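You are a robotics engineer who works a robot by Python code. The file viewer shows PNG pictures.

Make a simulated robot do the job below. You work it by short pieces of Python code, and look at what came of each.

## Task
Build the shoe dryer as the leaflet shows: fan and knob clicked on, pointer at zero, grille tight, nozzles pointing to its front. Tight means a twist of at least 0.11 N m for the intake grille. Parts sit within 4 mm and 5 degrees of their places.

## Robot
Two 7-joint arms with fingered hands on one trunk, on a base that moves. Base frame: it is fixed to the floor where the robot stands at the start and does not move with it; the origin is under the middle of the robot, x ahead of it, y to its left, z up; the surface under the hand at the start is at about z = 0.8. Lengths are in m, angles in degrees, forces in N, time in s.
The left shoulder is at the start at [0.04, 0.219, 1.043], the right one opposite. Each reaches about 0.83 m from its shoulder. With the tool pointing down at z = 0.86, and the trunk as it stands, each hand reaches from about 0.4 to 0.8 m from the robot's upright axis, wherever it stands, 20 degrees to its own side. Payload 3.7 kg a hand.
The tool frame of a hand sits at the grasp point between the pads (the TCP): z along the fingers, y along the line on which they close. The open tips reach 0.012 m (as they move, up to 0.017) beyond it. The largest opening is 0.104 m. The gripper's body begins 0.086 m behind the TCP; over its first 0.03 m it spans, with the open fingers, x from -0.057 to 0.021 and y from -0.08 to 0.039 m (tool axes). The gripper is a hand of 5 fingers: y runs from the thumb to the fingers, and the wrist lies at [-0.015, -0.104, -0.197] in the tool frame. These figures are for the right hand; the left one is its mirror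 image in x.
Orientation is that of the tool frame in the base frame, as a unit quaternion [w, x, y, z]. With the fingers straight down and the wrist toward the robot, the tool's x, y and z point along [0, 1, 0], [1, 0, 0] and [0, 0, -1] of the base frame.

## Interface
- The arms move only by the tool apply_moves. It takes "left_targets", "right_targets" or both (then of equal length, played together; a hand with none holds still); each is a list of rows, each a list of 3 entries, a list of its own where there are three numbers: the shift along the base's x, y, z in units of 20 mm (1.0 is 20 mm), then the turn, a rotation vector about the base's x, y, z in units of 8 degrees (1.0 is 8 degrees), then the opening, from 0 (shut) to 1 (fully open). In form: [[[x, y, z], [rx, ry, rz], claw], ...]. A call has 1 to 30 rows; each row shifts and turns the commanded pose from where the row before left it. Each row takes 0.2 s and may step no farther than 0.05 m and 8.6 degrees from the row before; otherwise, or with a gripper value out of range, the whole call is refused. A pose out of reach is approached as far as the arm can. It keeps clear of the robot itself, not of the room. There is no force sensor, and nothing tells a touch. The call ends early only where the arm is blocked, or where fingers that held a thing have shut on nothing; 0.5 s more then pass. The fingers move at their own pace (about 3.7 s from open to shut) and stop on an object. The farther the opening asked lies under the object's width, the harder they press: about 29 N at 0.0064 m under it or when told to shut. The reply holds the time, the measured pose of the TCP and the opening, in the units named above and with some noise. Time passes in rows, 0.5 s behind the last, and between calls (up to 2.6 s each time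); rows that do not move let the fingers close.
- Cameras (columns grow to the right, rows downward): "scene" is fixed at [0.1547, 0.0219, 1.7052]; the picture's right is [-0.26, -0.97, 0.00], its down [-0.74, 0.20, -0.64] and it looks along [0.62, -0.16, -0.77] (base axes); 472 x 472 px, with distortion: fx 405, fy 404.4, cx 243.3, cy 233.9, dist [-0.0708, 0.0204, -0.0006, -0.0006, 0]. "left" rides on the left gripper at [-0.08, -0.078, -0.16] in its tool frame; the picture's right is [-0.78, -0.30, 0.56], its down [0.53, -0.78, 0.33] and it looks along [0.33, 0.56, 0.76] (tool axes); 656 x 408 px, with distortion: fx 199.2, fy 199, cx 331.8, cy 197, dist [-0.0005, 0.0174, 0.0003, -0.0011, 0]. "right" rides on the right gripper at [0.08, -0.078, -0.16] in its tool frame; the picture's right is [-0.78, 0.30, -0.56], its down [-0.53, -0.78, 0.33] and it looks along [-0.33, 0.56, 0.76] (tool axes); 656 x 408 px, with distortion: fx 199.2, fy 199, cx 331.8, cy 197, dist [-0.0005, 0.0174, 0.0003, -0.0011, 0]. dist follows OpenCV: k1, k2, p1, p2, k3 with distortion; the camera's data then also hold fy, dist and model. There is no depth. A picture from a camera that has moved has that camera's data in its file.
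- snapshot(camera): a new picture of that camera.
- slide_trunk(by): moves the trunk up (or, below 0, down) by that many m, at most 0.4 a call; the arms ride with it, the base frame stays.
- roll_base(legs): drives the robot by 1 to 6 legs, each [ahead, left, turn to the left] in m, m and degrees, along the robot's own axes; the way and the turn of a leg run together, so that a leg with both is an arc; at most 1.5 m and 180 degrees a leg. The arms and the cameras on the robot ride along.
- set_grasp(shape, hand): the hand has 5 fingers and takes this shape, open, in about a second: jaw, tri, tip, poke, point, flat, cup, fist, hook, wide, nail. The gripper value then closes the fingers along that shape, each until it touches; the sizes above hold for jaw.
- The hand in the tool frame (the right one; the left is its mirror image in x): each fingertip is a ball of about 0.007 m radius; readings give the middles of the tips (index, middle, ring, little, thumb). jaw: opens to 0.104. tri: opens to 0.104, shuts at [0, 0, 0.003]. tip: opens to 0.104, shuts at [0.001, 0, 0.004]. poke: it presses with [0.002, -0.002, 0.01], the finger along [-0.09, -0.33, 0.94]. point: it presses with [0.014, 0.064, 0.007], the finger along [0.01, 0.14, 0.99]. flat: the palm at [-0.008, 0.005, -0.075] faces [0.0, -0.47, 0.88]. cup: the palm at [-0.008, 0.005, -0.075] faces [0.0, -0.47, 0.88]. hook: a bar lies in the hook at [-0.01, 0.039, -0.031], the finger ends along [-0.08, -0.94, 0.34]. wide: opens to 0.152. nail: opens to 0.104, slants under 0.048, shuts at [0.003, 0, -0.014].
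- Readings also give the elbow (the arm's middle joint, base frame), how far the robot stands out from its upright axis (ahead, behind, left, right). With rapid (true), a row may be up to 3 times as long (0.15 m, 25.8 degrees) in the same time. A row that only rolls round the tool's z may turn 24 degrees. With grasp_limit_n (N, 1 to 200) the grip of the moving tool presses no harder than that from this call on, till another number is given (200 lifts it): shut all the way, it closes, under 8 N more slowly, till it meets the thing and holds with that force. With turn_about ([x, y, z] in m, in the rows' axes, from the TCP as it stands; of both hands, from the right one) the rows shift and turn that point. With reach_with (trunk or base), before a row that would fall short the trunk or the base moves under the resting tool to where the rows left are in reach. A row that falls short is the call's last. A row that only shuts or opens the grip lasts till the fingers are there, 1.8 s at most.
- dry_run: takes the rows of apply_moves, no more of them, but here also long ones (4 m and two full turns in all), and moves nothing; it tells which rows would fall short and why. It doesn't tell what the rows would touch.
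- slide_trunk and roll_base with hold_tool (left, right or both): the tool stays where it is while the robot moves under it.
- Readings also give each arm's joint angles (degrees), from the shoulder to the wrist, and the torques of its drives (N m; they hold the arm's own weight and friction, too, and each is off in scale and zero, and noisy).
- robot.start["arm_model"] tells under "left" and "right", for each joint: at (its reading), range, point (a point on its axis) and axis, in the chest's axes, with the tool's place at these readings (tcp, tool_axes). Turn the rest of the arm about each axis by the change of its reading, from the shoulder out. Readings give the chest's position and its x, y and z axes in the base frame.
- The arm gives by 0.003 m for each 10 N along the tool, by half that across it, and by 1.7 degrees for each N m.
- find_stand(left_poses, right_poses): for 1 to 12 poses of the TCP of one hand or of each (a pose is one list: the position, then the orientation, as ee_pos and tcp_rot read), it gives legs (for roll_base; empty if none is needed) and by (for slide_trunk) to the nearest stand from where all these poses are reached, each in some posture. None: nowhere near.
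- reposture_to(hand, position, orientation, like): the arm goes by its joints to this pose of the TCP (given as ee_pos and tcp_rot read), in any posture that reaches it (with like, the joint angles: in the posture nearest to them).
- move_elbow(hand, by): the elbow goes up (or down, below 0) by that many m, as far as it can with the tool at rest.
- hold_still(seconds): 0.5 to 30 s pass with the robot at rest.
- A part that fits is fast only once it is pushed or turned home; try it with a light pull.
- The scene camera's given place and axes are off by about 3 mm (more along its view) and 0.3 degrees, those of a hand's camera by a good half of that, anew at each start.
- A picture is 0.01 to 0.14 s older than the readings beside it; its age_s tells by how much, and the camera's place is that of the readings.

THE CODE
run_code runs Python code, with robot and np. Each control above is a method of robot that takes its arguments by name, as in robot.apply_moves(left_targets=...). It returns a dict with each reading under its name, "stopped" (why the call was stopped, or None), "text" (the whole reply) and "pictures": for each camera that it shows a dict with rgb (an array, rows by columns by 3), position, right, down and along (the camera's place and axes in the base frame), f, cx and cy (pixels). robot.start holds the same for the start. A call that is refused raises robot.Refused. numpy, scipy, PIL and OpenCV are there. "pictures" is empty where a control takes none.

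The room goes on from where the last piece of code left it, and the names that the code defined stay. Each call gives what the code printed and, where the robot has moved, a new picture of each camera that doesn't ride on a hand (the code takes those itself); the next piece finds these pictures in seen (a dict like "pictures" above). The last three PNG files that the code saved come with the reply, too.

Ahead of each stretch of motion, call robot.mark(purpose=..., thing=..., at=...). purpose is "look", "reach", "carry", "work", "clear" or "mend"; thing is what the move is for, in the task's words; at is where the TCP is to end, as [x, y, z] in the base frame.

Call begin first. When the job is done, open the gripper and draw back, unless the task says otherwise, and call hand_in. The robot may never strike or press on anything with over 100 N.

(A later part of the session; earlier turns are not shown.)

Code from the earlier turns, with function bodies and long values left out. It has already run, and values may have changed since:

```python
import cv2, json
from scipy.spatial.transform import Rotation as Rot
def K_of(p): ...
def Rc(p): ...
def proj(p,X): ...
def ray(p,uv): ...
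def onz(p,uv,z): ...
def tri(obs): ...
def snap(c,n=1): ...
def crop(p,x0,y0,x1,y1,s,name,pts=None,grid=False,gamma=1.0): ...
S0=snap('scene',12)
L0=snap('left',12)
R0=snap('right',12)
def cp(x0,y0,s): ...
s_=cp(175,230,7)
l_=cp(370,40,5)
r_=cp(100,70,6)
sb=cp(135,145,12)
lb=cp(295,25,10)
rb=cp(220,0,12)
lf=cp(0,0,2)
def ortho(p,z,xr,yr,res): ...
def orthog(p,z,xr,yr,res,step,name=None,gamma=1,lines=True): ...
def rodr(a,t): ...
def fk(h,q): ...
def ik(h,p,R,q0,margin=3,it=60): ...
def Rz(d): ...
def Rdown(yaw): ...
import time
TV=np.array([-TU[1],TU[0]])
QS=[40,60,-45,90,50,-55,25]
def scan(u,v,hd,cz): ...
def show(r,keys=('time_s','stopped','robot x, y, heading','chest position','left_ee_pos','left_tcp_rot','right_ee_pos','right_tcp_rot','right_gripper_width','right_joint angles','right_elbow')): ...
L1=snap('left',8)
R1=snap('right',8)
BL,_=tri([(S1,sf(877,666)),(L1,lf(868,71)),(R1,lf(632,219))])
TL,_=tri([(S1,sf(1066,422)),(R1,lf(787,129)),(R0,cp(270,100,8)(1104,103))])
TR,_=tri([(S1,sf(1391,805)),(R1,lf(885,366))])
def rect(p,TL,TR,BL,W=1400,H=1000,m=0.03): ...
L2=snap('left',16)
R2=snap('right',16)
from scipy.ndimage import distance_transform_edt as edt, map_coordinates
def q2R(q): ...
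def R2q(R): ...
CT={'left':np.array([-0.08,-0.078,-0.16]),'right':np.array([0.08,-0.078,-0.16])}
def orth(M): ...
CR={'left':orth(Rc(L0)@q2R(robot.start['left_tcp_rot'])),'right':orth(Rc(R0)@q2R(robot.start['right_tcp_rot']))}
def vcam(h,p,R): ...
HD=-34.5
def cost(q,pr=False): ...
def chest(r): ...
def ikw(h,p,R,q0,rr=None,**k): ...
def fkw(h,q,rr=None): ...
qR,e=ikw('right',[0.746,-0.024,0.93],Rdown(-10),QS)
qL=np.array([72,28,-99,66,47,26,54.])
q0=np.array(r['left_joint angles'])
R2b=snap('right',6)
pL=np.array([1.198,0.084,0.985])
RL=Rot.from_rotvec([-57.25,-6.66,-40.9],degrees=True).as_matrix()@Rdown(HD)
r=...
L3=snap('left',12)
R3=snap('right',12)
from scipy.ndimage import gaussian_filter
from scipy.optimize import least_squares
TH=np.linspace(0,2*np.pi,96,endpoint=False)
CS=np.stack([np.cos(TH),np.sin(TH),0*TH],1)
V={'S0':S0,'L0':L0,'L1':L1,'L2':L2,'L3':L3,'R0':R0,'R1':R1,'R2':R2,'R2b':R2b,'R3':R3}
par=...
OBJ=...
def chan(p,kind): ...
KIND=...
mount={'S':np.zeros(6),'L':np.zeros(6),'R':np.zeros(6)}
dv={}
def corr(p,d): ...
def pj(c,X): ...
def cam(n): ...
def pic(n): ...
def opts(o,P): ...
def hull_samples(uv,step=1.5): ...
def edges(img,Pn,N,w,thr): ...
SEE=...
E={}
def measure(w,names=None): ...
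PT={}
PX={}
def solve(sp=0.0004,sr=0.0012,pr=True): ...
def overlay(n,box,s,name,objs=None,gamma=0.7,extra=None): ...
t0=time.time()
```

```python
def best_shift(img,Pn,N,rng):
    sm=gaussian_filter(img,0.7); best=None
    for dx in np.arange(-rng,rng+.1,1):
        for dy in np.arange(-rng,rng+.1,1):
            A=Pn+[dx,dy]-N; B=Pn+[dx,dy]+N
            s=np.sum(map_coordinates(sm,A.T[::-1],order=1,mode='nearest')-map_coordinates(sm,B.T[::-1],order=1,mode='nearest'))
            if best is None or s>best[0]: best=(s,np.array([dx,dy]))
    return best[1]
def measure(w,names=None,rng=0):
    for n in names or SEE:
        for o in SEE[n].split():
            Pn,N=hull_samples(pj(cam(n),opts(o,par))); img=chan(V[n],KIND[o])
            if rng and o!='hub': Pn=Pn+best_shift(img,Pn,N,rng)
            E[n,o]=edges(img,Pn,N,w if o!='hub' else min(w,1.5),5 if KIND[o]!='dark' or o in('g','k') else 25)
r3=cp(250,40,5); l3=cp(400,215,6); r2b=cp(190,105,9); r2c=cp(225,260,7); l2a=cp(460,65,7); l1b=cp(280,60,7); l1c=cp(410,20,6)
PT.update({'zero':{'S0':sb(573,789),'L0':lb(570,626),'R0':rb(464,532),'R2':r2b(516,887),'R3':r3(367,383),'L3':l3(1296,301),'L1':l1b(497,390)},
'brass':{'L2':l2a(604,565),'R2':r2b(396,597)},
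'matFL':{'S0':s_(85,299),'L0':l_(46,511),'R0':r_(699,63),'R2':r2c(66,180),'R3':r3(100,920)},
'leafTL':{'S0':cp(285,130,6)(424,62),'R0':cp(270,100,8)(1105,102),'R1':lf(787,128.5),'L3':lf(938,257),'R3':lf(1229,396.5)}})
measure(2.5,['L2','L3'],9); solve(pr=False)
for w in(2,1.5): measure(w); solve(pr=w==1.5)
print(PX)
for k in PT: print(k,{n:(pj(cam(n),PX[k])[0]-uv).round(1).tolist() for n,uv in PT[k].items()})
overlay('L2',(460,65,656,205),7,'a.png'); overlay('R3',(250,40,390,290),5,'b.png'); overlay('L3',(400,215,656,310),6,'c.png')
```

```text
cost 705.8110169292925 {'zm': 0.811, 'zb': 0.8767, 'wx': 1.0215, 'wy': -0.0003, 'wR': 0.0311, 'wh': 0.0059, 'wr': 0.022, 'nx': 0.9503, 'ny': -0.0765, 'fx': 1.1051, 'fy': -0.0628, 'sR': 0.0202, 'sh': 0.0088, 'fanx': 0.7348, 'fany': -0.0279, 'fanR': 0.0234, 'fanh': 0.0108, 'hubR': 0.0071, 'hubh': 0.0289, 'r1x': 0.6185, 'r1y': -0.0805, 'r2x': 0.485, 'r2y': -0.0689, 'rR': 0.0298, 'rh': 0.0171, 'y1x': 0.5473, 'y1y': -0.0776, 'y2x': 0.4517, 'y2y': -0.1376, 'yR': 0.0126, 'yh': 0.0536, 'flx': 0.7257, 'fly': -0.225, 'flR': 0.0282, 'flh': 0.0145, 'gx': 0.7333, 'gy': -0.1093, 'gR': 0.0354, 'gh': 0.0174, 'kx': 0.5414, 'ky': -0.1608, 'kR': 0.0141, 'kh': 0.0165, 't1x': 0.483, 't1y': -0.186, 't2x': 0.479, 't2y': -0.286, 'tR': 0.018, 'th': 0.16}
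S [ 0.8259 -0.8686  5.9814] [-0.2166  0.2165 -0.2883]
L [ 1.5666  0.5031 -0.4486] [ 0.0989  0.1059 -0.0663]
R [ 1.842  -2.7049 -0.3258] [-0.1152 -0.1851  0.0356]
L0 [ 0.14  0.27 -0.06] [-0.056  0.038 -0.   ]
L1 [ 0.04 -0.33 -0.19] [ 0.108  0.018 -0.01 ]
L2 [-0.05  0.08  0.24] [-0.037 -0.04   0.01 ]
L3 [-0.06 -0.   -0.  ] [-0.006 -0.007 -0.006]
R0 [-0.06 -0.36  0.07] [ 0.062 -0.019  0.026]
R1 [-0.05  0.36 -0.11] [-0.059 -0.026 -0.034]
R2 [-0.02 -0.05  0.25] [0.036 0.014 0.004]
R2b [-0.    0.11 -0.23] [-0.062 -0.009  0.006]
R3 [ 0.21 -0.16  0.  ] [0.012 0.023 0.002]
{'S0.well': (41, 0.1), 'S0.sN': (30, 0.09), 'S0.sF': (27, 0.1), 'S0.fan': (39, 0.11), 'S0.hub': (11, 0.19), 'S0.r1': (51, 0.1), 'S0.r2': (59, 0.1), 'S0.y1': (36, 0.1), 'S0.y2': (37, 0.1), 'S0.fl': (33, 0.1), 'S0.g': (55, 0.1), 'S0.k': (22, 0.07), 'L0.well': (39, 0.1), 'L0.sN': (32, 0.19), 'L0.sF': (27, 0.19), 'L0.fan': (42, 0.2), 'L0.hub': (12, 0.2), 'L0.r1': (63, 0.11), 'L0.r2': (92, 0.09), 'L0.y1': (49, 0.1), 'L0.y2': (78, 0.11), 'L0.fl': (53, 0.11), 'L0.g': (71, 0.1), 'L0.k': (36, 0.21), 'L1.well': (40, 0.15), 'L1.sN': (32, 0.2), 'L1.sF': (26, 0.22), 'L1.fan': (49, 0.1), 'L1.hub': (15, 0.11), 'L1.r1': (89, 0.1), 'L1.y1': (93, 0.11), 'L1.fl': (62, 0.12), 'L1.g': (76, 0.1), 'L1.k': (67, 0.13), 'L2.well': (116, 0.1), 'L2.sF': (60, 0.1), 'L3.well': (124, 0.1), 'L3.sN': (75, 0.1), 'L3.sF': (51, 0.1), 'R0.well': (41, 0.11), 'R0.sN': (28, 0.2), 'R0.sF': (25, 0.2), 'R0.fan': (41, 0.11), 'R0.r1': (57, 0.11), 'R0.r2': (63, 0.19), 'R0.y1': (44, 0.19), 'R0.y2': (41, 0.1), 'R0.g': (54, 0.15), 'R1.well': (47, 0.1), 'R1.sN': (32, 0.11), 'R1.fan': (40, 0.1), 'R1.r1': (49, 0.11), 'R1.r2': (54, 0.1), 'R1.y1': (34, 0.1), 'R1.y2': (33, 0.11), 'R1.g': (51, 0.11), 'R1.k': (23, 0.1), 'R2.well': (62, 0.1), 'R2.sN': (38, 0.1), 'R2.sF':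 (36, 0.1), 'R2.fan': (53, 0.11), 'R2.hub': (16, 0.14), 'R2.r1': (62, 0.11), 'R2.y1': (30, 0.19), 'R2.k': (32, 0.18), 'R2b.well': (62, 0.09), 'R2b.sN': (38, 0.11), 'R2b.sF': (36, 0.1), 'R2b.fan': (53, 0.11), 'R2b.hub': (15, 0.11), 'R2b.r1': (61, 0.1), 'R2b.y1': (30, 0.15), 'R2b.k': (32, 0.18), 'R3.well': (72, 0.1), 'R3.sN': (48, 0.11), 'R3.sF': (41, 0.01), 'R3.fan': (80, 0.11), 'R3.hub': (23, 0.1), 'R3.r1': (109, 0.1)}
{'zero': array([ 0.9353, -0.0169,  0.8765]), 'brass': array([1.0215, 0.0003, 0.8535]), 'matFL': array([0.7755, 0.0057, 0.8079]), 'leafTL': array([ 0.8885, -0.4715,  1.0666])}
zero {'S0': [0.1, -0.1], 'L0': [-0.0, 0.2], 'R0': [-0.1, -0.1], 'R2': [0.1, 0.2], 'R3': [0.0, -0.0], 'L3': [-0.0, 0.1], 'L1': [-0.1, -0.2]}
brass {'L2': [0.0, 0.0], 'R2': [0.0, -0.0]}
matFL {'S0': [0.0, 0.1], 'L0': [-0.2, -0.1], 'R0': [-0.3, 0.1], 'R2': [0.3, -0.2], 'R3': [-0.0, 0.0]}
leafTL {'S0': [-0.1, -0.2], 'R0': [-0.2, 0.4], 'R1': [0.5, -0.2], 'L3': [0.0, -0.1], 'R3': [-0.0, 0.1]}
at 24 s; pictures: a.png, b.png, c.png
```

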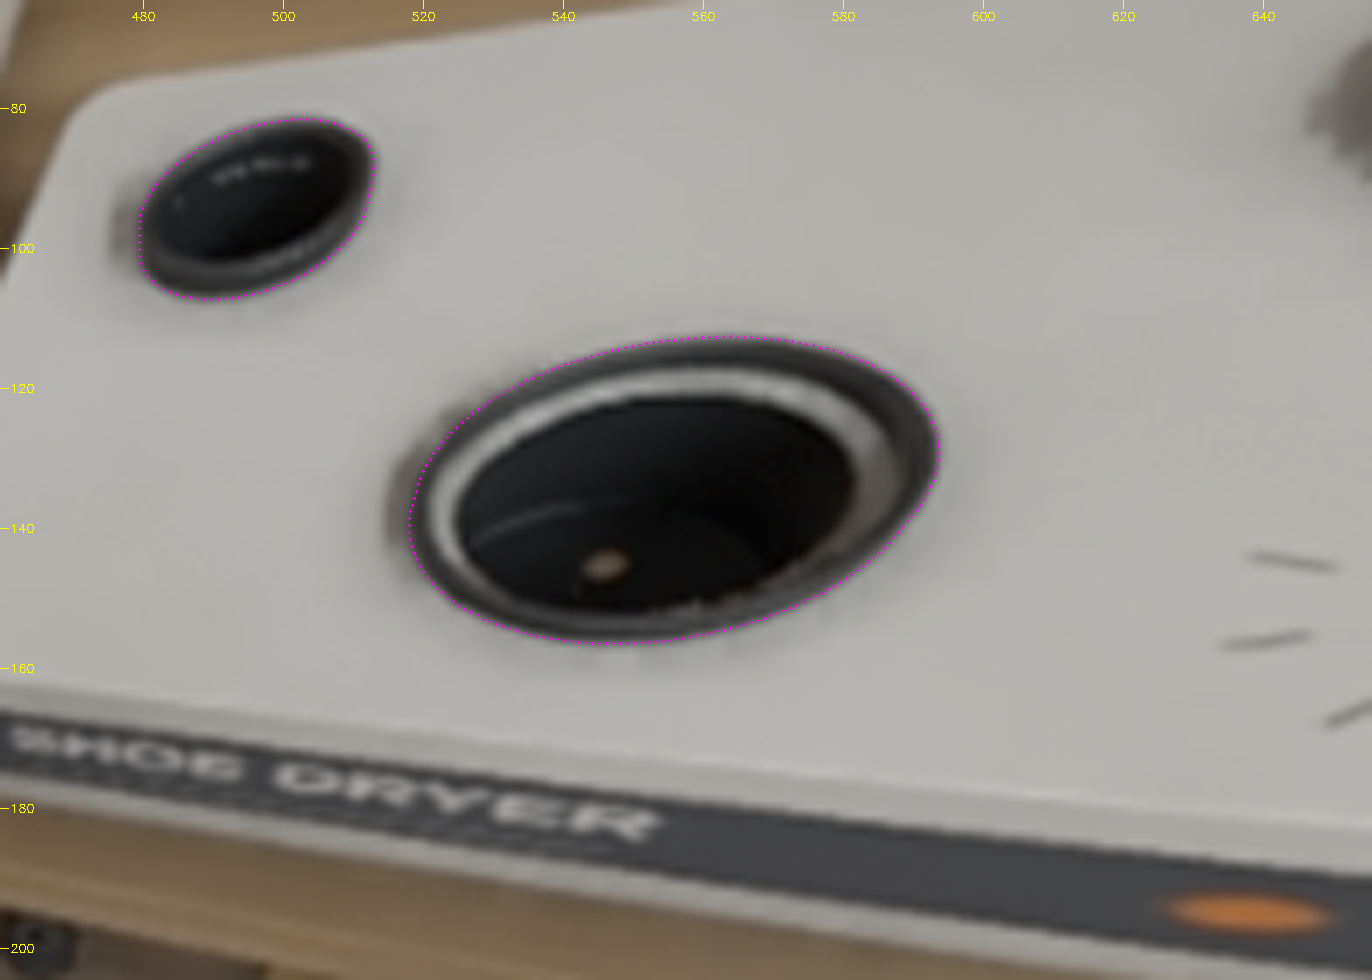

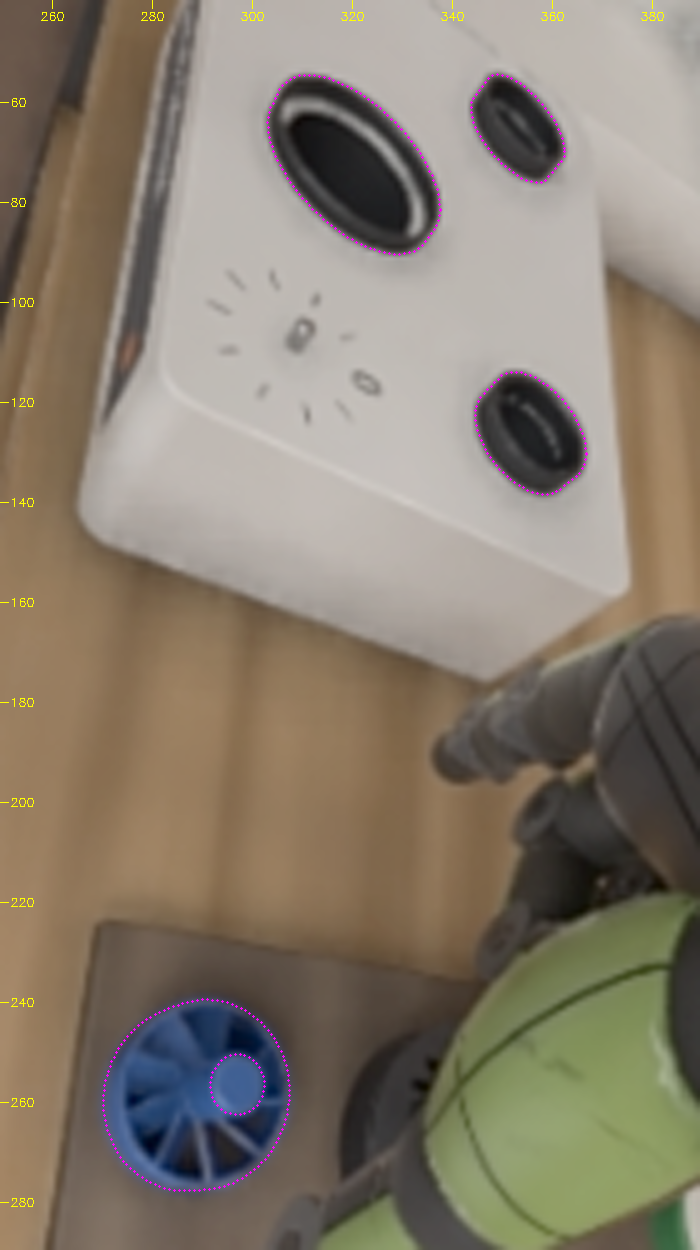

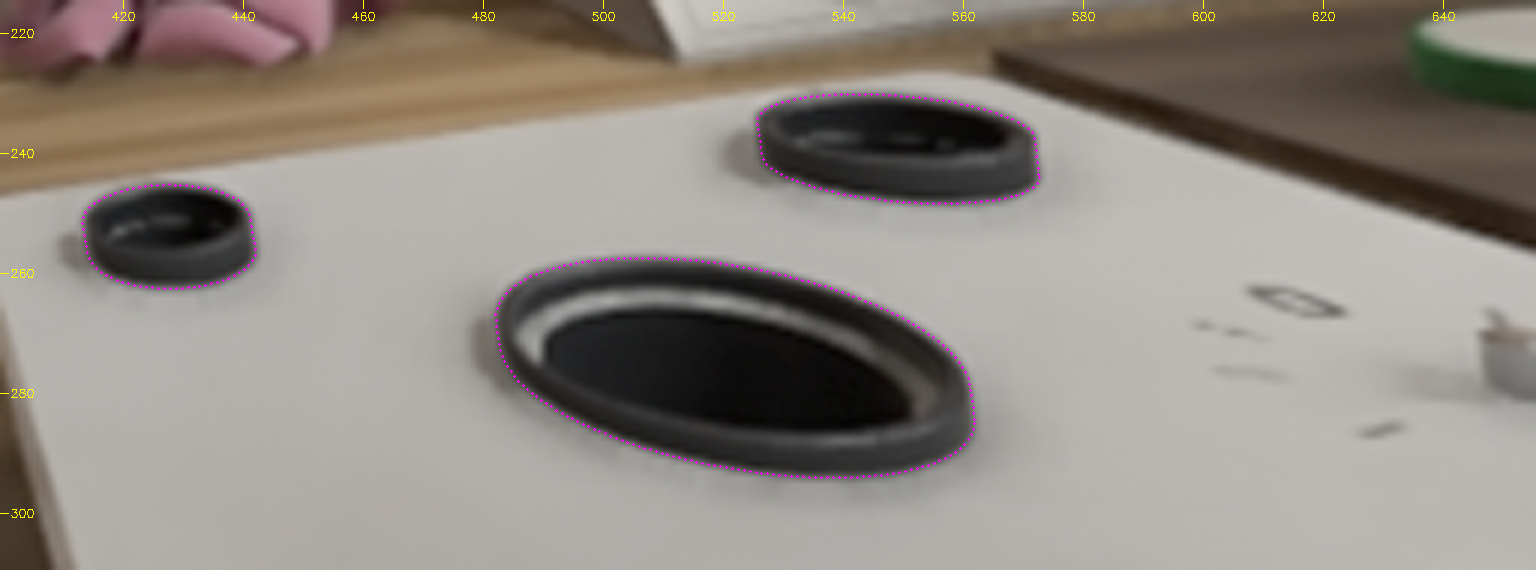

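```python
W=np.array([par['wx'],par['wy'],0]); Z=np.array([0,0,1.])
pl=pic('L2')
for nm,uvs,z in [('bore',[(456,520),(560,420),(690,394),(800,415),(855,480)],par['zb']),('collar in',[(428,510),(560,392),(700,367),(820,388)],par['zb'])]:
    X=onz(pl,[l2a(*u) for u in uvs],z); print(nm,np.hypot(*(X-W)[:,:2].T))
for z in (0.846,0.843,0.84):
    X=onz(pl,[l2a(*u) for u in [(485,537),(560,510),(640,503),(700,515),(750,545)]],z); print(z,np.hypot(*(X-W)[:,:2].T))
crop(L2,510,105,600,162,14,'a.png',grid=10,gamma=0.4)
# fingertips as seen by the right camera
def tool(n):
    p=V[n]; h='left' if n[0]=='L' else 'right'
    pos,M,_=corr(p,dv.get(n,np.zeros(6))); R=M.T@CR[h]; return pos-R@CT[h],R
for n,rr in (('R3',r),):
    p,R=tool(n); print(p,rr['right_ee_pos'],q2R(rr['right_tcp_rot']).T@(V[n]['position']-rr['right_ee_pos']))
print(q2R(robot.start['right_tcp_rot']).T@(R0['position']-robot.start['right_ee_pos']),q2R(robot.start['left_tcp_rot']).T@(L0['position']-robot.start['left_ee_pos']))
def sph(c,rad,campos):
    d=c-campos; d/=np.linalg.norm(d); a=np.cross(d,[0.3,0.2,1]); a/=np.linalg.norm(a); b=np.cross(d,a)
    return c+rad*(CS[::2,:1]*a+CS[::2,1:2]*b)
tips=np.array(r['right_ee_pos'])+np.array(r['right_fingertips'])@q2R(r['right_tcp_rot']).T
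overlay('R3',(260,160,400,330),7,'b.png',objs='',extra=[sph(t,0.007,cam('R3')[0]) for t in tips])
```

```text
bore [0.0243 0.0227 0.0229 0.0234 0.0243]
collar in [0.0285 0.0288 0.0288 0.0284]
0.846 [0.0209 0.0189 0.0188 0.0193 0.0206]
0.843 [0.0218 0.0206 0.0208 0.021  0.0218]
0.84 [0.0228 0.0223 0.0227 0.0228 0.0231]
[ 0.7464 -0.024   0.9101] [0.7464, -0.0236, 0.9101] [ 0.0797 -0.0783 -0.1597]
[ 0.0792 -0.078  -0.1602] [-0.0797 -0.0756 -0.1617]
at 24 s; pictures: a.png, b.png
```

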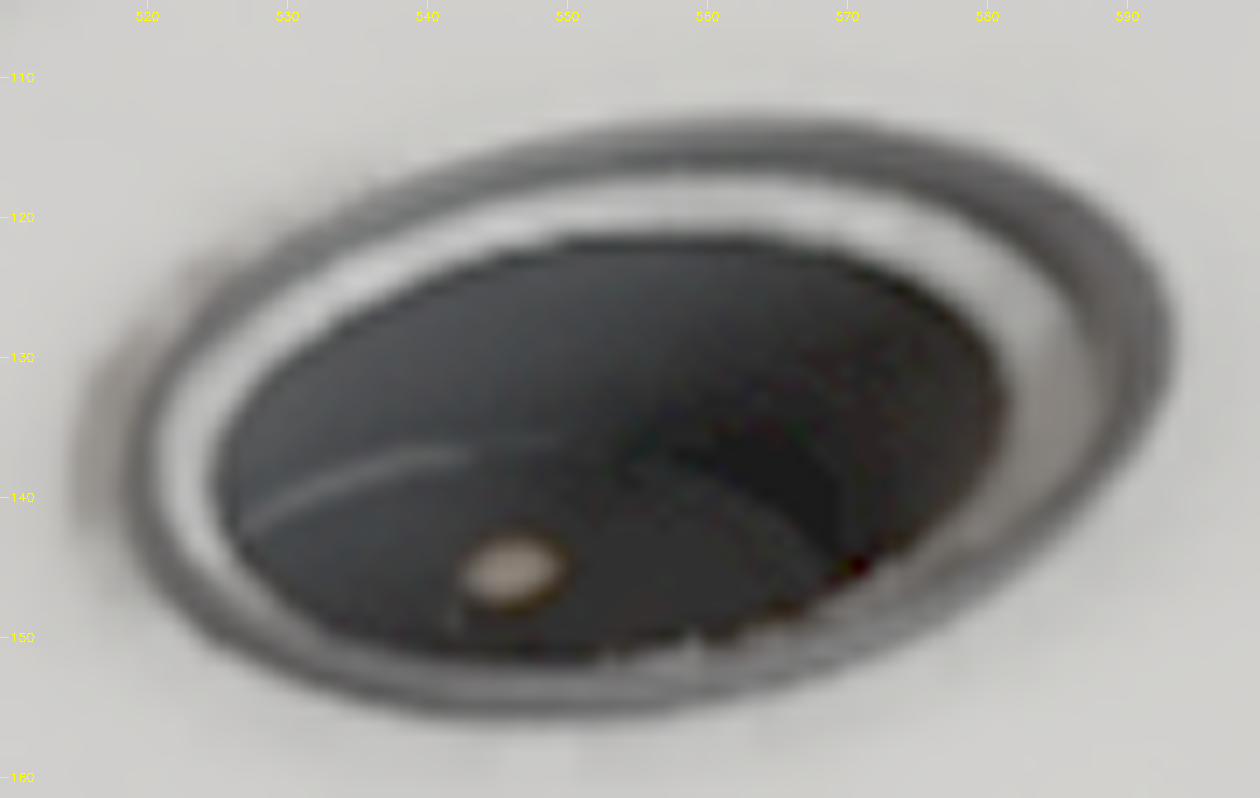

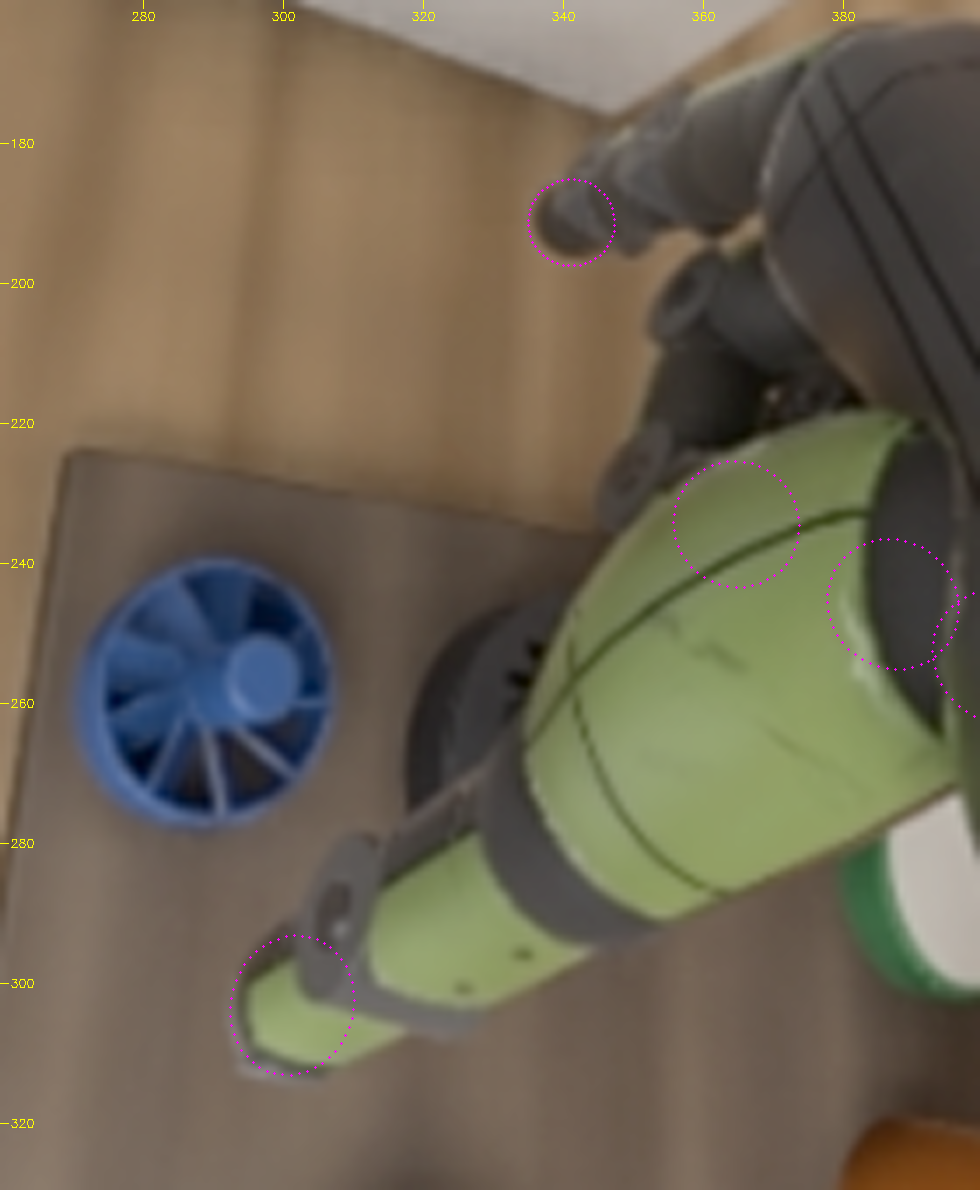

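```python
from scipy.spatial.transform import Slerp
from scipy.ndimage import gaussian_filter1d
CMD={'right':[np.array([0.746,-0.024,0.91]),Rdown(-15),1.0],'left':[pL.copy(),RL.copy(),1.0]}
LOG=[]
def plan(wps,h='right',v=0.035,w=7.5,blend=0.6,minrows=2):
    # wps: (pos, R or yaw, claw[, speed]); one flowing path through them
    p0,R0_,c0=CMD[h]; Ps=[p0];Rs=[R0_];Cs=[];T=[0]
    for wp in wps:
        p=np.array(wp[0],float); R=Rs[-1] if wp[1] is None else (Rdown(wp[1]) if np.isscalar(wp[1]) else wp[1])
        vv=wp[3] if len(wp)>3 else v
        ang=np.degrees(Rot.from_matrix(R@Rs[-1].T).magnitude())
        T.append(T[-1]+max(np.linalg.norm(p-Ps[-1])/vv,ang/w,1e-3)); Ps.append(p);Rs.append(R);Cs.append((Cs[-1] if Cs else c0) if wp[2] is None else wp[2])
    T=np.array(T);Ps=np.array(Ps); sl=Slerp(T,Rot.from_matrix(Rs))
    b=min(blend,T[-1]/3); n=max(minrows,int(np.ceil(T[-1]+3*b))); ts=np.linspace(-1.5*b,T[-1]+1.5*b,n+1)
    ko=np.linspace(-1.5*b,1.5*b,15); kw=np.cos(np.linspace(-1.4,1.4,15))**2; kw/=kw.sum()
    rows=[];pp=p0;RR=R0_
    for t in ts[1:]:
        tt=np.clip(t+ko,0,T[-1]); p=np.array([np.interp(tt,T,Ps[:,i])@kw for i in range(3)]); R=sl(tt).mean(kw).as_matrix()
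        c=Cs[int(np.clip(np.searchsorted(T,t-0.5*(ts[1]-ts[0]))-1,0,len(Cs)-1))]
        rows.append([((p-pp)/0.02).tolist(),(Rot.from_matrix(R@RR.T).as_rotvec(degrees=True)/8).tolist(),float(c)]); pp=p;RR=R
    rows[-1][2]=float(Cs[-1])
    return rows
def yaw_of(R): return np.degrees(np.arctan2(R[1,1],R[0,1]))
def brief(h='right'):
    p=np.array(r[h+'_ee_pos']);R=q2R(r[h+'_tcp_rot'])
    print(f"t={r['time_s']} stop={r['stopped']} pos={p} err_mm={((p-CMD[h][0])*1000).round(1)} yaw={yaw_of(R):.1f} rerr={Rot.from_matrix(R@CMD[h][1].T).as_rotvec(degrees=True).round(2)} w={r[h+'_gripper_width']}\n  q={r[h+'_joint angles']} tau={r[h+'_joint torques']} elb={r[h+'_elbow']} cz={r['chest position'][2]}\n  tips={r[h+'_fingertips']}")
def run(rows,h='right',pr=True,**kw):
    global r
    for i in range(0,len(rows),30):
        ch=rows[i:i+30]; r=robot.apply_moves(**{h+'_targets':ch},**kw)
        for s,t,c in ch: CMD[h]=[CMD[h][0]+np.array(s)*0.02,Rot.from_rotvec(np.array(t)*8,degrees=True).as_matrix()@CMD[h][1],c]
        LOG.append(({k:v for k,v in r.items() if k!='pictures'},list(CMD[h])))
        if r['stopped']: print('STOPPED',r['text']); break
    if pr: brief(h)
    return not r['stopped']
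def go(wps,h='right',pr=True,lim=None,**k):
    return run(plan(wps,h,**k),h,pr,**({'grasp_limit_n':lim} if lim else {}))
def grip(c,lim=None,n=1,h='right',pr=True):
    return run([[[0,0,0],[0,0,0],float(c)]]*n,h,pr,**({'grasp_limit_n':lim} if lim else {}))
RDG={}
def look(n,see='',k=8):
    V[n]=snap({'L':'left','R':'right','S':'scene'}[n[0]],k); RDG[n]={k:v for k,v in r.items() if k!='pictures'}
    if see: SEE[n]=see
def around(n,X,half,s,name,objs='',extra=None,gamma=0.7):
    u,v=pj(cam(n),np.array(X,float))[0].round().astype(int); H,Wd=V[n]['rgb'].shape[:2]
    hx,hy=(half,half) if np.isscalar(half) else half
    box=(max(0,u-hx),max(0,v-hy),min(Wd,u+hx),min(H,v+hy)); overlay(n,box,s,name,objs,gamma,extra); print(name,n,'box',tuple(map(int,box)),s)
def tipsw(rr=None,h='right'):
    rr=rr or r; return np.array(rr[h+'_ee_pos'])+np.array(rr[h+'_fingertips'])@q2R(rr[h+'_tcp_rot']).T
pf=np.array([par['fanx'],par['fany'],0.8385])
robot.mark(purpose='reach',thing='fan',at=pf.tolist())
go([(pf+[0,0,0.025],-15,0.32,0.01),(pf,-15,0.32,0.006)])
look('R4','well sN sF fan hub r1'); measure(2,['R4']); solve(pr=False); measure(1.5,['R4']); solve(pr=False)
print({k:round(par[k],4) for k in('fanx','fany','zm','hubh','wx','wy','zb')},mount['R'],dv['R4'])
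around('R4',pf,55,10,'a.png','fan hub',[sph(t,0.007,cam('R4')[0]) for t in tipsw()[[0,4]]])
```

```text
t=26.1 stop=None pos=[ 0.7345 -0.0279  0.8386] err_mm=[-0.3 -0.   0.1] yaw=-14.9 rerr=[0.02 0.16 0.14] w=0.0331
  q=[14.5, 97.5, -60.4, 125.6, 24.7, -18.4, 55.9] tau=[4.33, 7.92, 5.88, 2.45, -0.22, 0.46, -0.22] elb=[0.4139, -0.0133, 1.2351] cz=1.2077
  tips=[[-0.0001, 0.0228, 0.0037], [-0.0088, -0.0036, -0.0467], [-0.0244, -0.0074, -0.0559], [-0.0375, -0.0084, -0.062], [-0.0002, -0.0233, 0.0028]]
{'fanx': np.float64(0.7346), 'fany': np.float64(-0.0278), 'zm': np.float64(0.8109), 'hubh': np.float64(0.0293), 'wx': np.float64(1.0214), 'wy': np.float64(-0.0001), 'zb': np.float64(0.8764)} [ 0.0022 -0.0026 -0.0006 -0.0022 -0.0038  0.0005] [ 0.0004 -0.     -0.0002 -0.0001  0.0007 -0.0005]
a.png R4 box (271, 181, 381, 291) 10
at 26 s; pictures: scene, a.png
```

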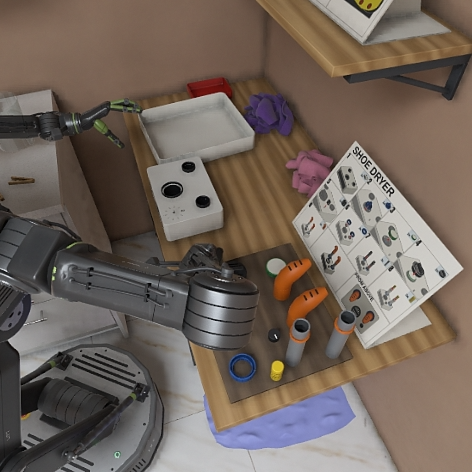

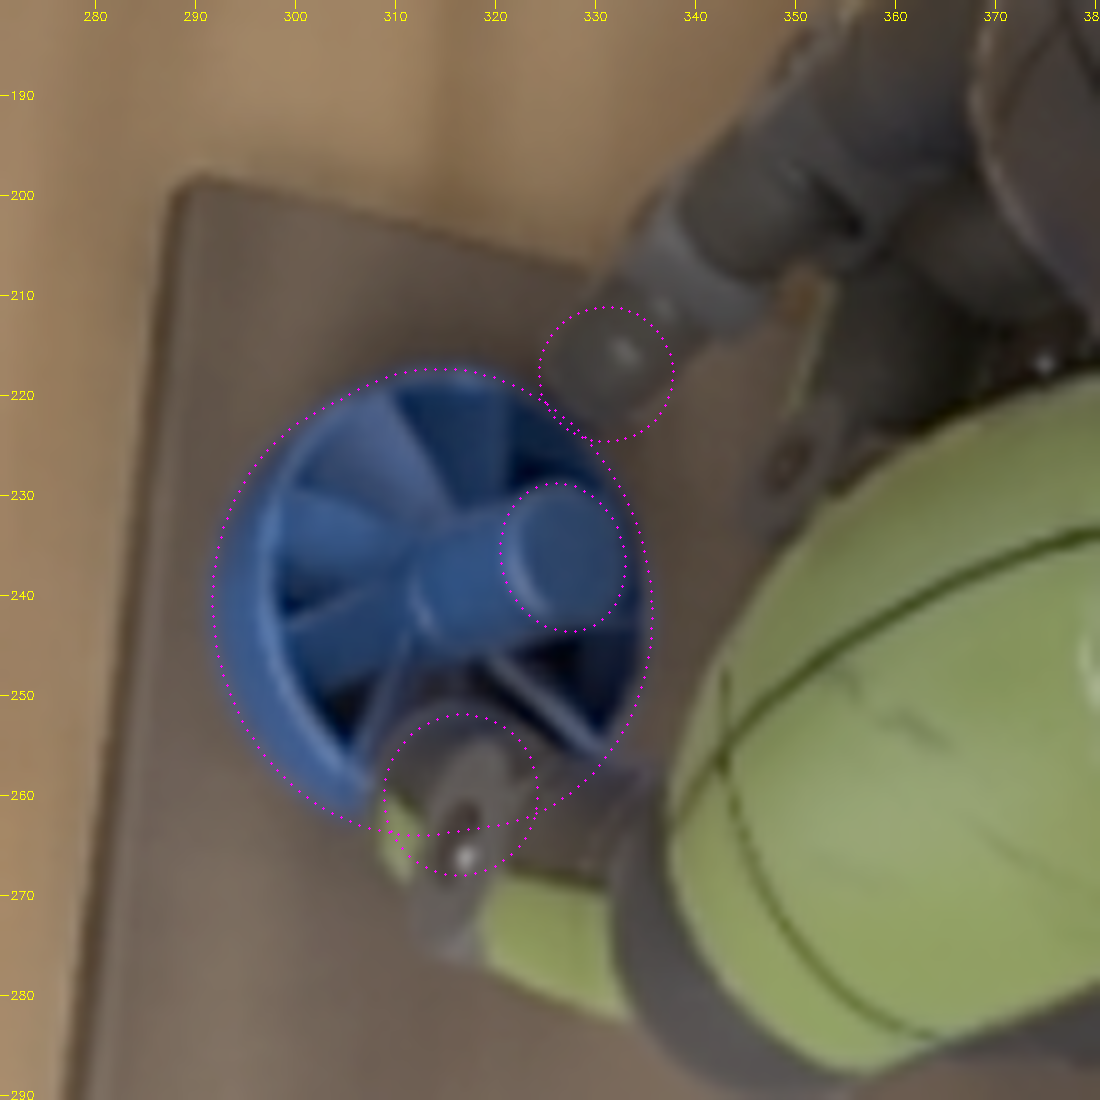

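```python
grip(0,lim=8)
look('R5',k=4)
if r['right_gripper_width']>0.008:
    W=np.array([par['wx'],par['wy'],0])
    robot.mark(purpose='carry',thing='fan',at=[W[0],W[1],0.88])
    go([(pf+[0,0,0.03],-15,0,0.015),(pf+[0.05,0,0.10],-15,0),(W+[-0.03,0,0.94],-10,0),(W+[0,0,0.918],-10,0,0.015)])
    look('R6','sF'); look('L6')
    around('R5',pf,55,8,'a.png','fan hub')
    around('R6',W+[0,0,0.89],60,9,'b.png','well sN sF')
    around('L6',W+[0,0,0.91],(90,60),8,'c.png','well sN sF')
```

```text
t=27.8 stop=None pos=[ 0.7344 -0.028   0.8386] err_mm=[-0.4 -0.1  0.1] yaw=-14.9 rerr=[0.02 0.16 0.14] w=0.0119
  q=[14.5, 97.6, -60.4, 125.6, 24.7, -18.4, 55.9] tau=[4.77, 7.99, 6.0, 2.51, -0.3, 0.36, -0.16] elb=[0.4139, -0.0133, 1.2351] cz=1.2077
  tips=[[0.0017, 0.012, 0.0042], [-0.0096, -0.004, -0.0512], [-0.0249, -0.008, -0.0601], [-0.0362, -0.0064, -0.0655], [0.0, -0.0113, 0.0035]]
t=31.3 stop=None pos=[1.0217 0.0005 0.9179] err_mm=[ 0.3  0.6 -0.1] yaw=-10.1 rerr=[ 0.13 -0.34 -0.14] w=0.0113
  q=[41.7, 38.1, -39.2, 102.2, 45.4, -74.2, 16.3] tau=[12.99, 3.1, 7.47, 5.48, -0.38, 0.78, -0.14] elb=[0.6362, -0.0072, 1.026] cz=1.2081
  tips=[[0.0008, 0.0134, 0.004], [-0.0082, -0.0031, -0.0588], [-0.0251, -0.0031, -0.0659], [-0.0368, -0.005, -0.0709], [0.0008, -0.0108, 0.0017]]
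a.png R5 box (272, 181, 382, 291) 8
b.png R6 box (253, 181, 373, 301) 9
c.png L6 box (426, 188, 606, 308) 8
at 31 s; pictures: scene, a.png, b.png, c.png
```

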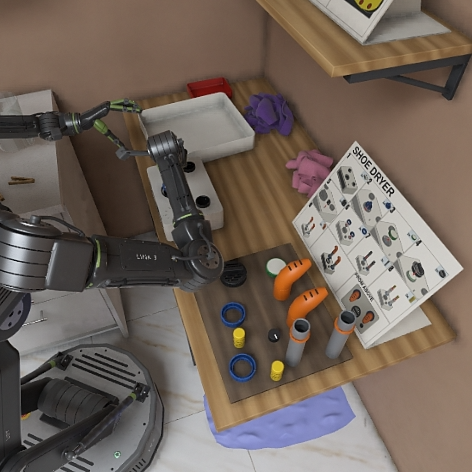

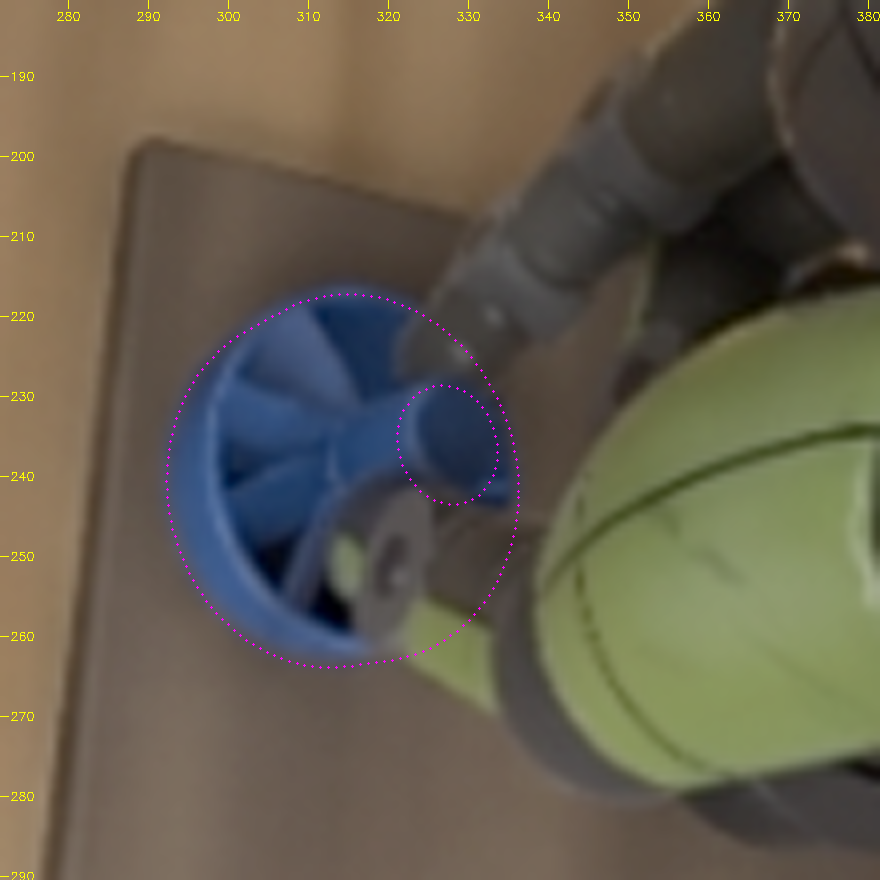

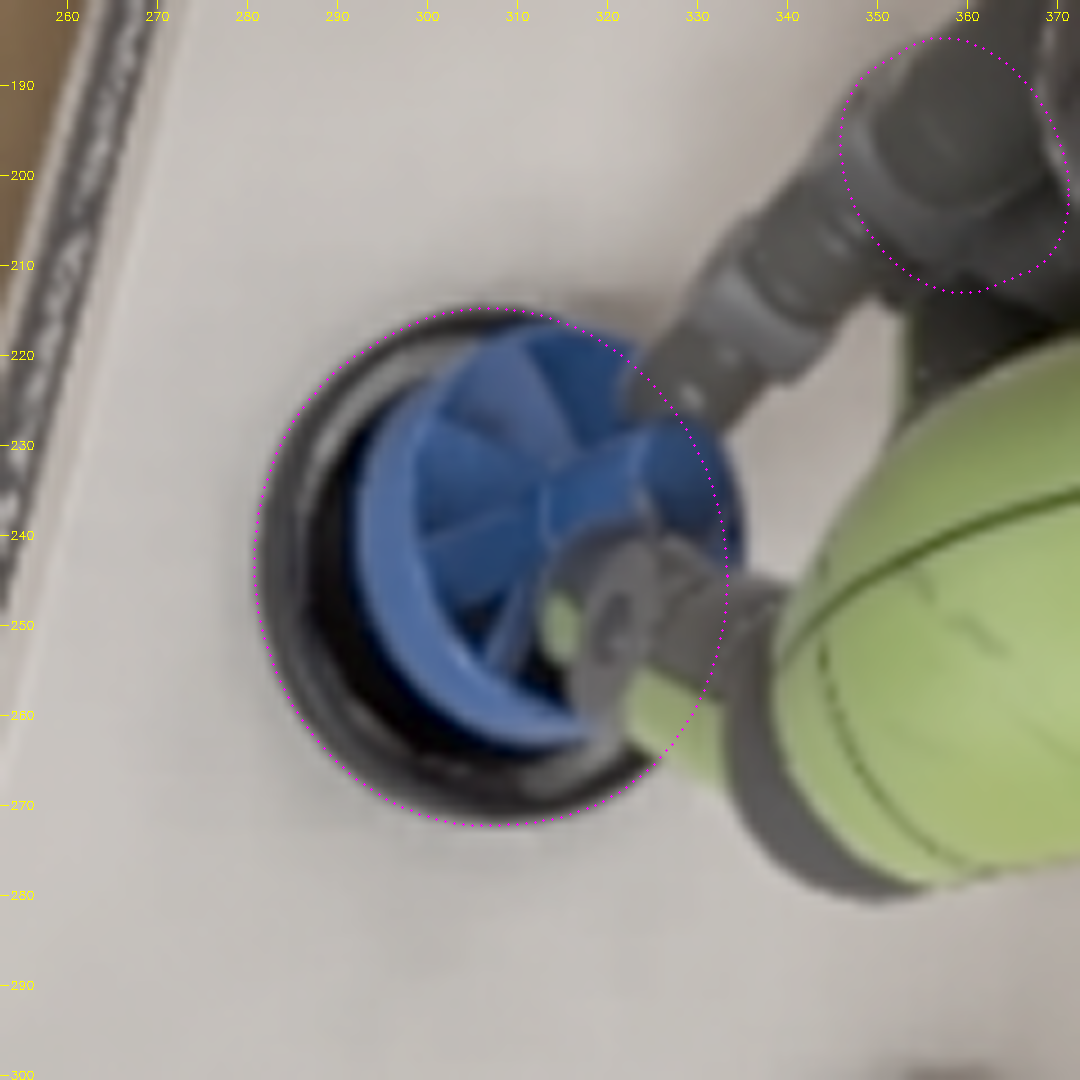

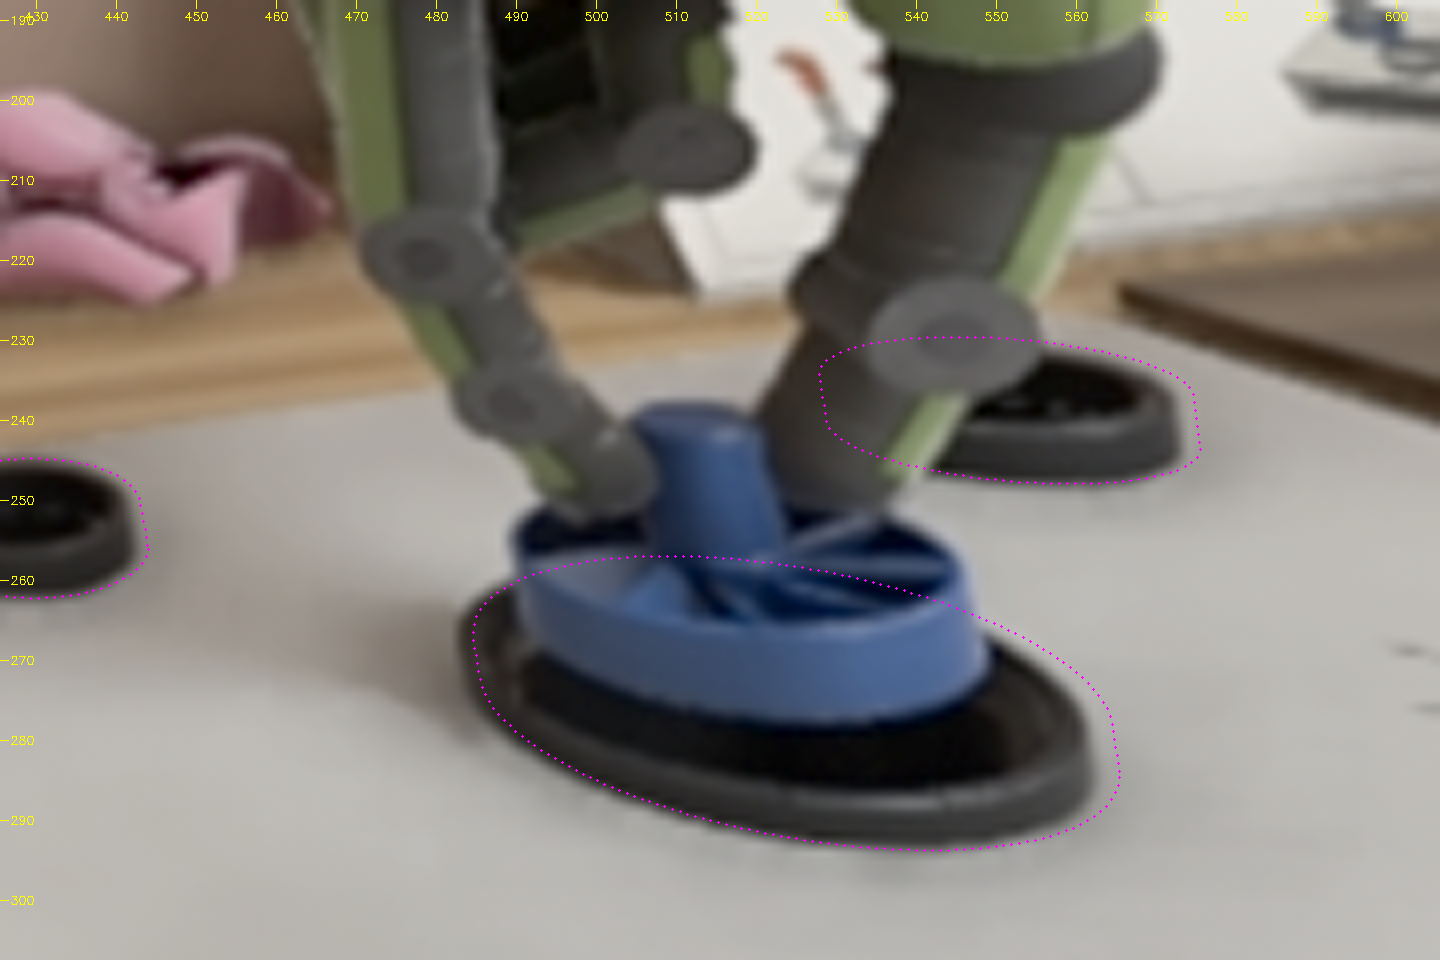

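```python
def gray(p): return cv2.cvtColor(p['rgb'],cv2.COLOR_RGB2GRAY)
def hp_(p):
    g=np.log(p['rgbf'].mean(2)+20); g=g-gaussian_filter(g,4); return np.clip(128+g*160,0,255).astype(np.uint8)
def onplane(p,uv,X0,nrm):
    d=ray(p,uv); t=((np.array(X0)-p['position'])@nrm)/(d@nrm); return p['position']+d*t[:,None]
pl=pic('L3'); g=gray(L3); LF=[];LX=[];LK_=[]
for nm,box,fn in [('label',(440,325,650,372),lambda uv:onplane(pl,uv,[1.02,0.052,0],np.r_[TV,0])),('leaf',(465,90,650,222),lambda uv:onplane(pl,uv,TL,np.cross(TR-TL,BL-TL))),
   ('cloth',(392,196,468,230),lambda uv:onplane(pl,uv,[1.05,-0.38,0],np.r_[TV,0])),('shelf',(160,2,530,140),lambda uv:onplane(pl,uv,[1.05,-0.45,0],np.r_[TV,0])),('tray',(372,300,395,345),lambda uv:onz(pl,uv,0.815))]:
    m=np.zeros_like(g); m[box[1]:box[3],box[0]:box[2]]=1
    f=cv2.goodFeaturesToTrack(g,25 if nm!='tray' else 2,0.08,5,mask=m).reshape(-1,2); LF.append(f); LX.append(fn(f)); LK_+=[nm]*len(f)
LF=np.concatenate(LF);LX=np.concatenate(LX);LK_=np.array(LK_); LREF='L3'
def regL(n,pr=True):
    a,b=hp_(V[LREF]),hp_(V[n]); f,st,er=cv2.calcOpticalFlowPyrLK(a,b,LF.astype(np.float32),None,winSize=(13,13),maxLevel=1,criteria=(3,50,0.001))
    ok=(st.ravel()>0)&(er.ravel()<4); use=ok&(LK_!='label')
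    for k in('position','right','down','along'): V[n][k]=V[LREF][k]
    V[n].pop('_M',None)
    d0=dv[LREF]
    fn=lambda d,use:np.r_[((pj(corr(V[n],mount['L']+d0+d),LX[use])-pj(cam(LREF),LX[use])-(f-LF)[use])/0.1).ravel(),d/np.r_[[.0007]*3,[.0015]*3]]
    s=least_squares(fn,np.zeros(6),args=(use,),loss='soft_l1',x_scale=1e-3); lab=ok&(LK_=='label')
    mv=np.median(fn(s.x,lab)[:-6].reshape(-1,2),0)*0.1 if lab.sum() else None
    if mv is not None and np.abs(mv).max()<0.5: s=least_squares(fn,s.x,args=(ok,),loss='soft_l1',x_scale=1e-3)
    dv[n]=d0+s.x
    if pr: print('regL',n,ok.sum(),'label resid px',mv,(s.x[:3]*1000).round(2),np.degrees(s.x[3:]).round(3))
def rev(prof): return np.concatenate([np.array([0,0,z])+rr*CS for rr,z in prof])
def place(x,pts): return x[:3]+pts@Rot.from_rotvec([x[3],x[4],0]).as_matrix().T if len(x)==5 else x[:3]+pts@(Rot.from_rotvec([x[3],x[4],0]).as_matrix()@rodr((0,0,1),x[5])).T
def fitpart(x0,comps,static,free=(),rng=3,ws=(2.5,1.5,1.2),prior=(0.01,0.01,0.01,0.2,0.2,0.3),pr=True,bias=0.0):
    # comps: (view, local points, kind, threshold[, filter]); static: {view:'objs'}; free: views whose pose noise is fitted
    x=np.array(x0,float); m=len(x); D=np.concatenate([dv.get(n,np.zeros(6)) for n in free]) if free else np.zeros(0)
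    for it,w in enumerate(ws):
        ee=[];es=[]
        for c in comps:
            n,pts,kind,thr=c[:4]; Pn,N=hull_samples(pj(cam(n),place(x,pts)),1.0); img=chan(V[n],kind)
            if len(c)>4: k=c[4](Pn,N); Pn,N=Pn[k],N[k]
            if it==0 and rng: Pn=Pn+best_shift(img,Pn,N,rng)
            ee.append(edges(img,Pn,N,w,thr))
        for n in static:
            for o in static[n].split():
                X=opts(o,par); Pn,N=hull_samples(pj(cam(n),X),1.0); es.append((n,X)+edges(chan(V[n],KIND[o]),Pn,N,w,25 if KIND[o]=='dark' and o not in('g','k') else 5))
        def f(y,sep=False):
            C={n:cam(n) for n in {c[0] for c in comps}|set(static)}
            for i,n in enumerate(free): C[n]=corr(V[n],mount[n[0]]+y[m+6*i:m+6*i+6])
            out=[((pj(C[c[0]],place(y[:m],c[1]))@N.T).max(0)+bias-(e*N).sum(1))/0.3 for c,(e,N) in zip(comps,ee)]+[((pj(C[n],X)@N.T).max(0)-(e*N).sum(1))/0.3 for n,X,e,N in es]
            if sep: return out
            o=np.concatenate(out); return np.r_[np.sign(o)*np.sqrt(np.log1p(o*o)),3*(y[:m]-x0)/np.array(prior)[:m],3*(y[m:].reshape(-1,6)/np.r_[[.0004]*3,[.0015]*3]).ravel()]
        s=least_squares(f,np.r_[x,D],x_scale=np.r_[[1e-3]*3,[2e-2]*(m-3),[1e-3]*len(D)],max_nfev=40); x=s.x[:m]; D=s.x[m:]
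        for i,n in enumerate(free): dv[n]=D[6*i:6*i+6]
    if pr: print('part',x[:3],'tilt',np.degrees(x[3:]).round(2),[(len(o),round(float(np.median(abs(o)))*.3,2)) if len(o) else 0 for o in f(s.x,True)])
    return x
regL('L6')
fanP=rev([(0.0232,0),(0.0232,0.0106)]); hubP=rev([(0.007,0.029)])
x=fitpart(np.r_[W+[0,0,0.890],0,0],[('L6',fanP,'blue',6),('R6',fanP,'blue',6),('L6',hubP,'blue',6,lambda P,N:N[:,1]<-0.5)],{'R6':'well'},free=['R6'])
print((x[:2]-W[:2])*1000,dv['R6'])
around('R6',W+[0,0,0.89],45,10,'b.png','well',[place(x,fanP),place(x,hubP)])
around('L6',W+[0,0,0.90],(60,45),10,'c.png','well',[place(x,fanP),place(x,hubP)]+[sph(t,0.007,cam('L6')[0]) for t in tipsw()[[0,4]]])
# outline of the fingers in the pinch plane
Rt=q2R(r['right_tcp_rot']); l6=cp(426,188,8)
X=onplane(pic('L6'),[l6(*u) for u in [(590,520),(545,495),(515,450),(455,400),(362,255),(860,515),(905,485),(960,410),(1030,290)]],r['right_ee_pos'],Rt[:,0]); print((X-r['right_ee_pos'])@Rt)
```

```text
regL L6 32 label resid px [-0.3531 -0.1529] [-0.67  0.38 -0.16] [ 0.008 -0.    -0.046]
part [1.0214 0.0012 0.8901] tilt [-0.49  2.91] [(110, 0.2), (107, 0.2), (18, 1.05), (116, 0.1)]
[-0.0395  1.3722] [-0.      0.     -0.     -0.0001 -0.0001 -0.    ]
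b.png R6 box (268, 196, 358, 286) 10
c.png L6 box (455, 212, 575, 302) 10
[[ 0.      0.0132  0.0127]
 [ 0.      0.0179  0.0087]
 [ 0.      0.0206  0.0016]
 [ 0.      0.0268 -0.0066]
 [-0.      0.0354 -0.0301]
 [ 0.     -0.0149  0.0118]
 [ 0.     -0.0195  0.0075]
 [ 0.     -0.0254 -0.0031]
 [ 0.     -0.0327 -0.0193]]
at 31 s; pictures: b.png, c.png
```

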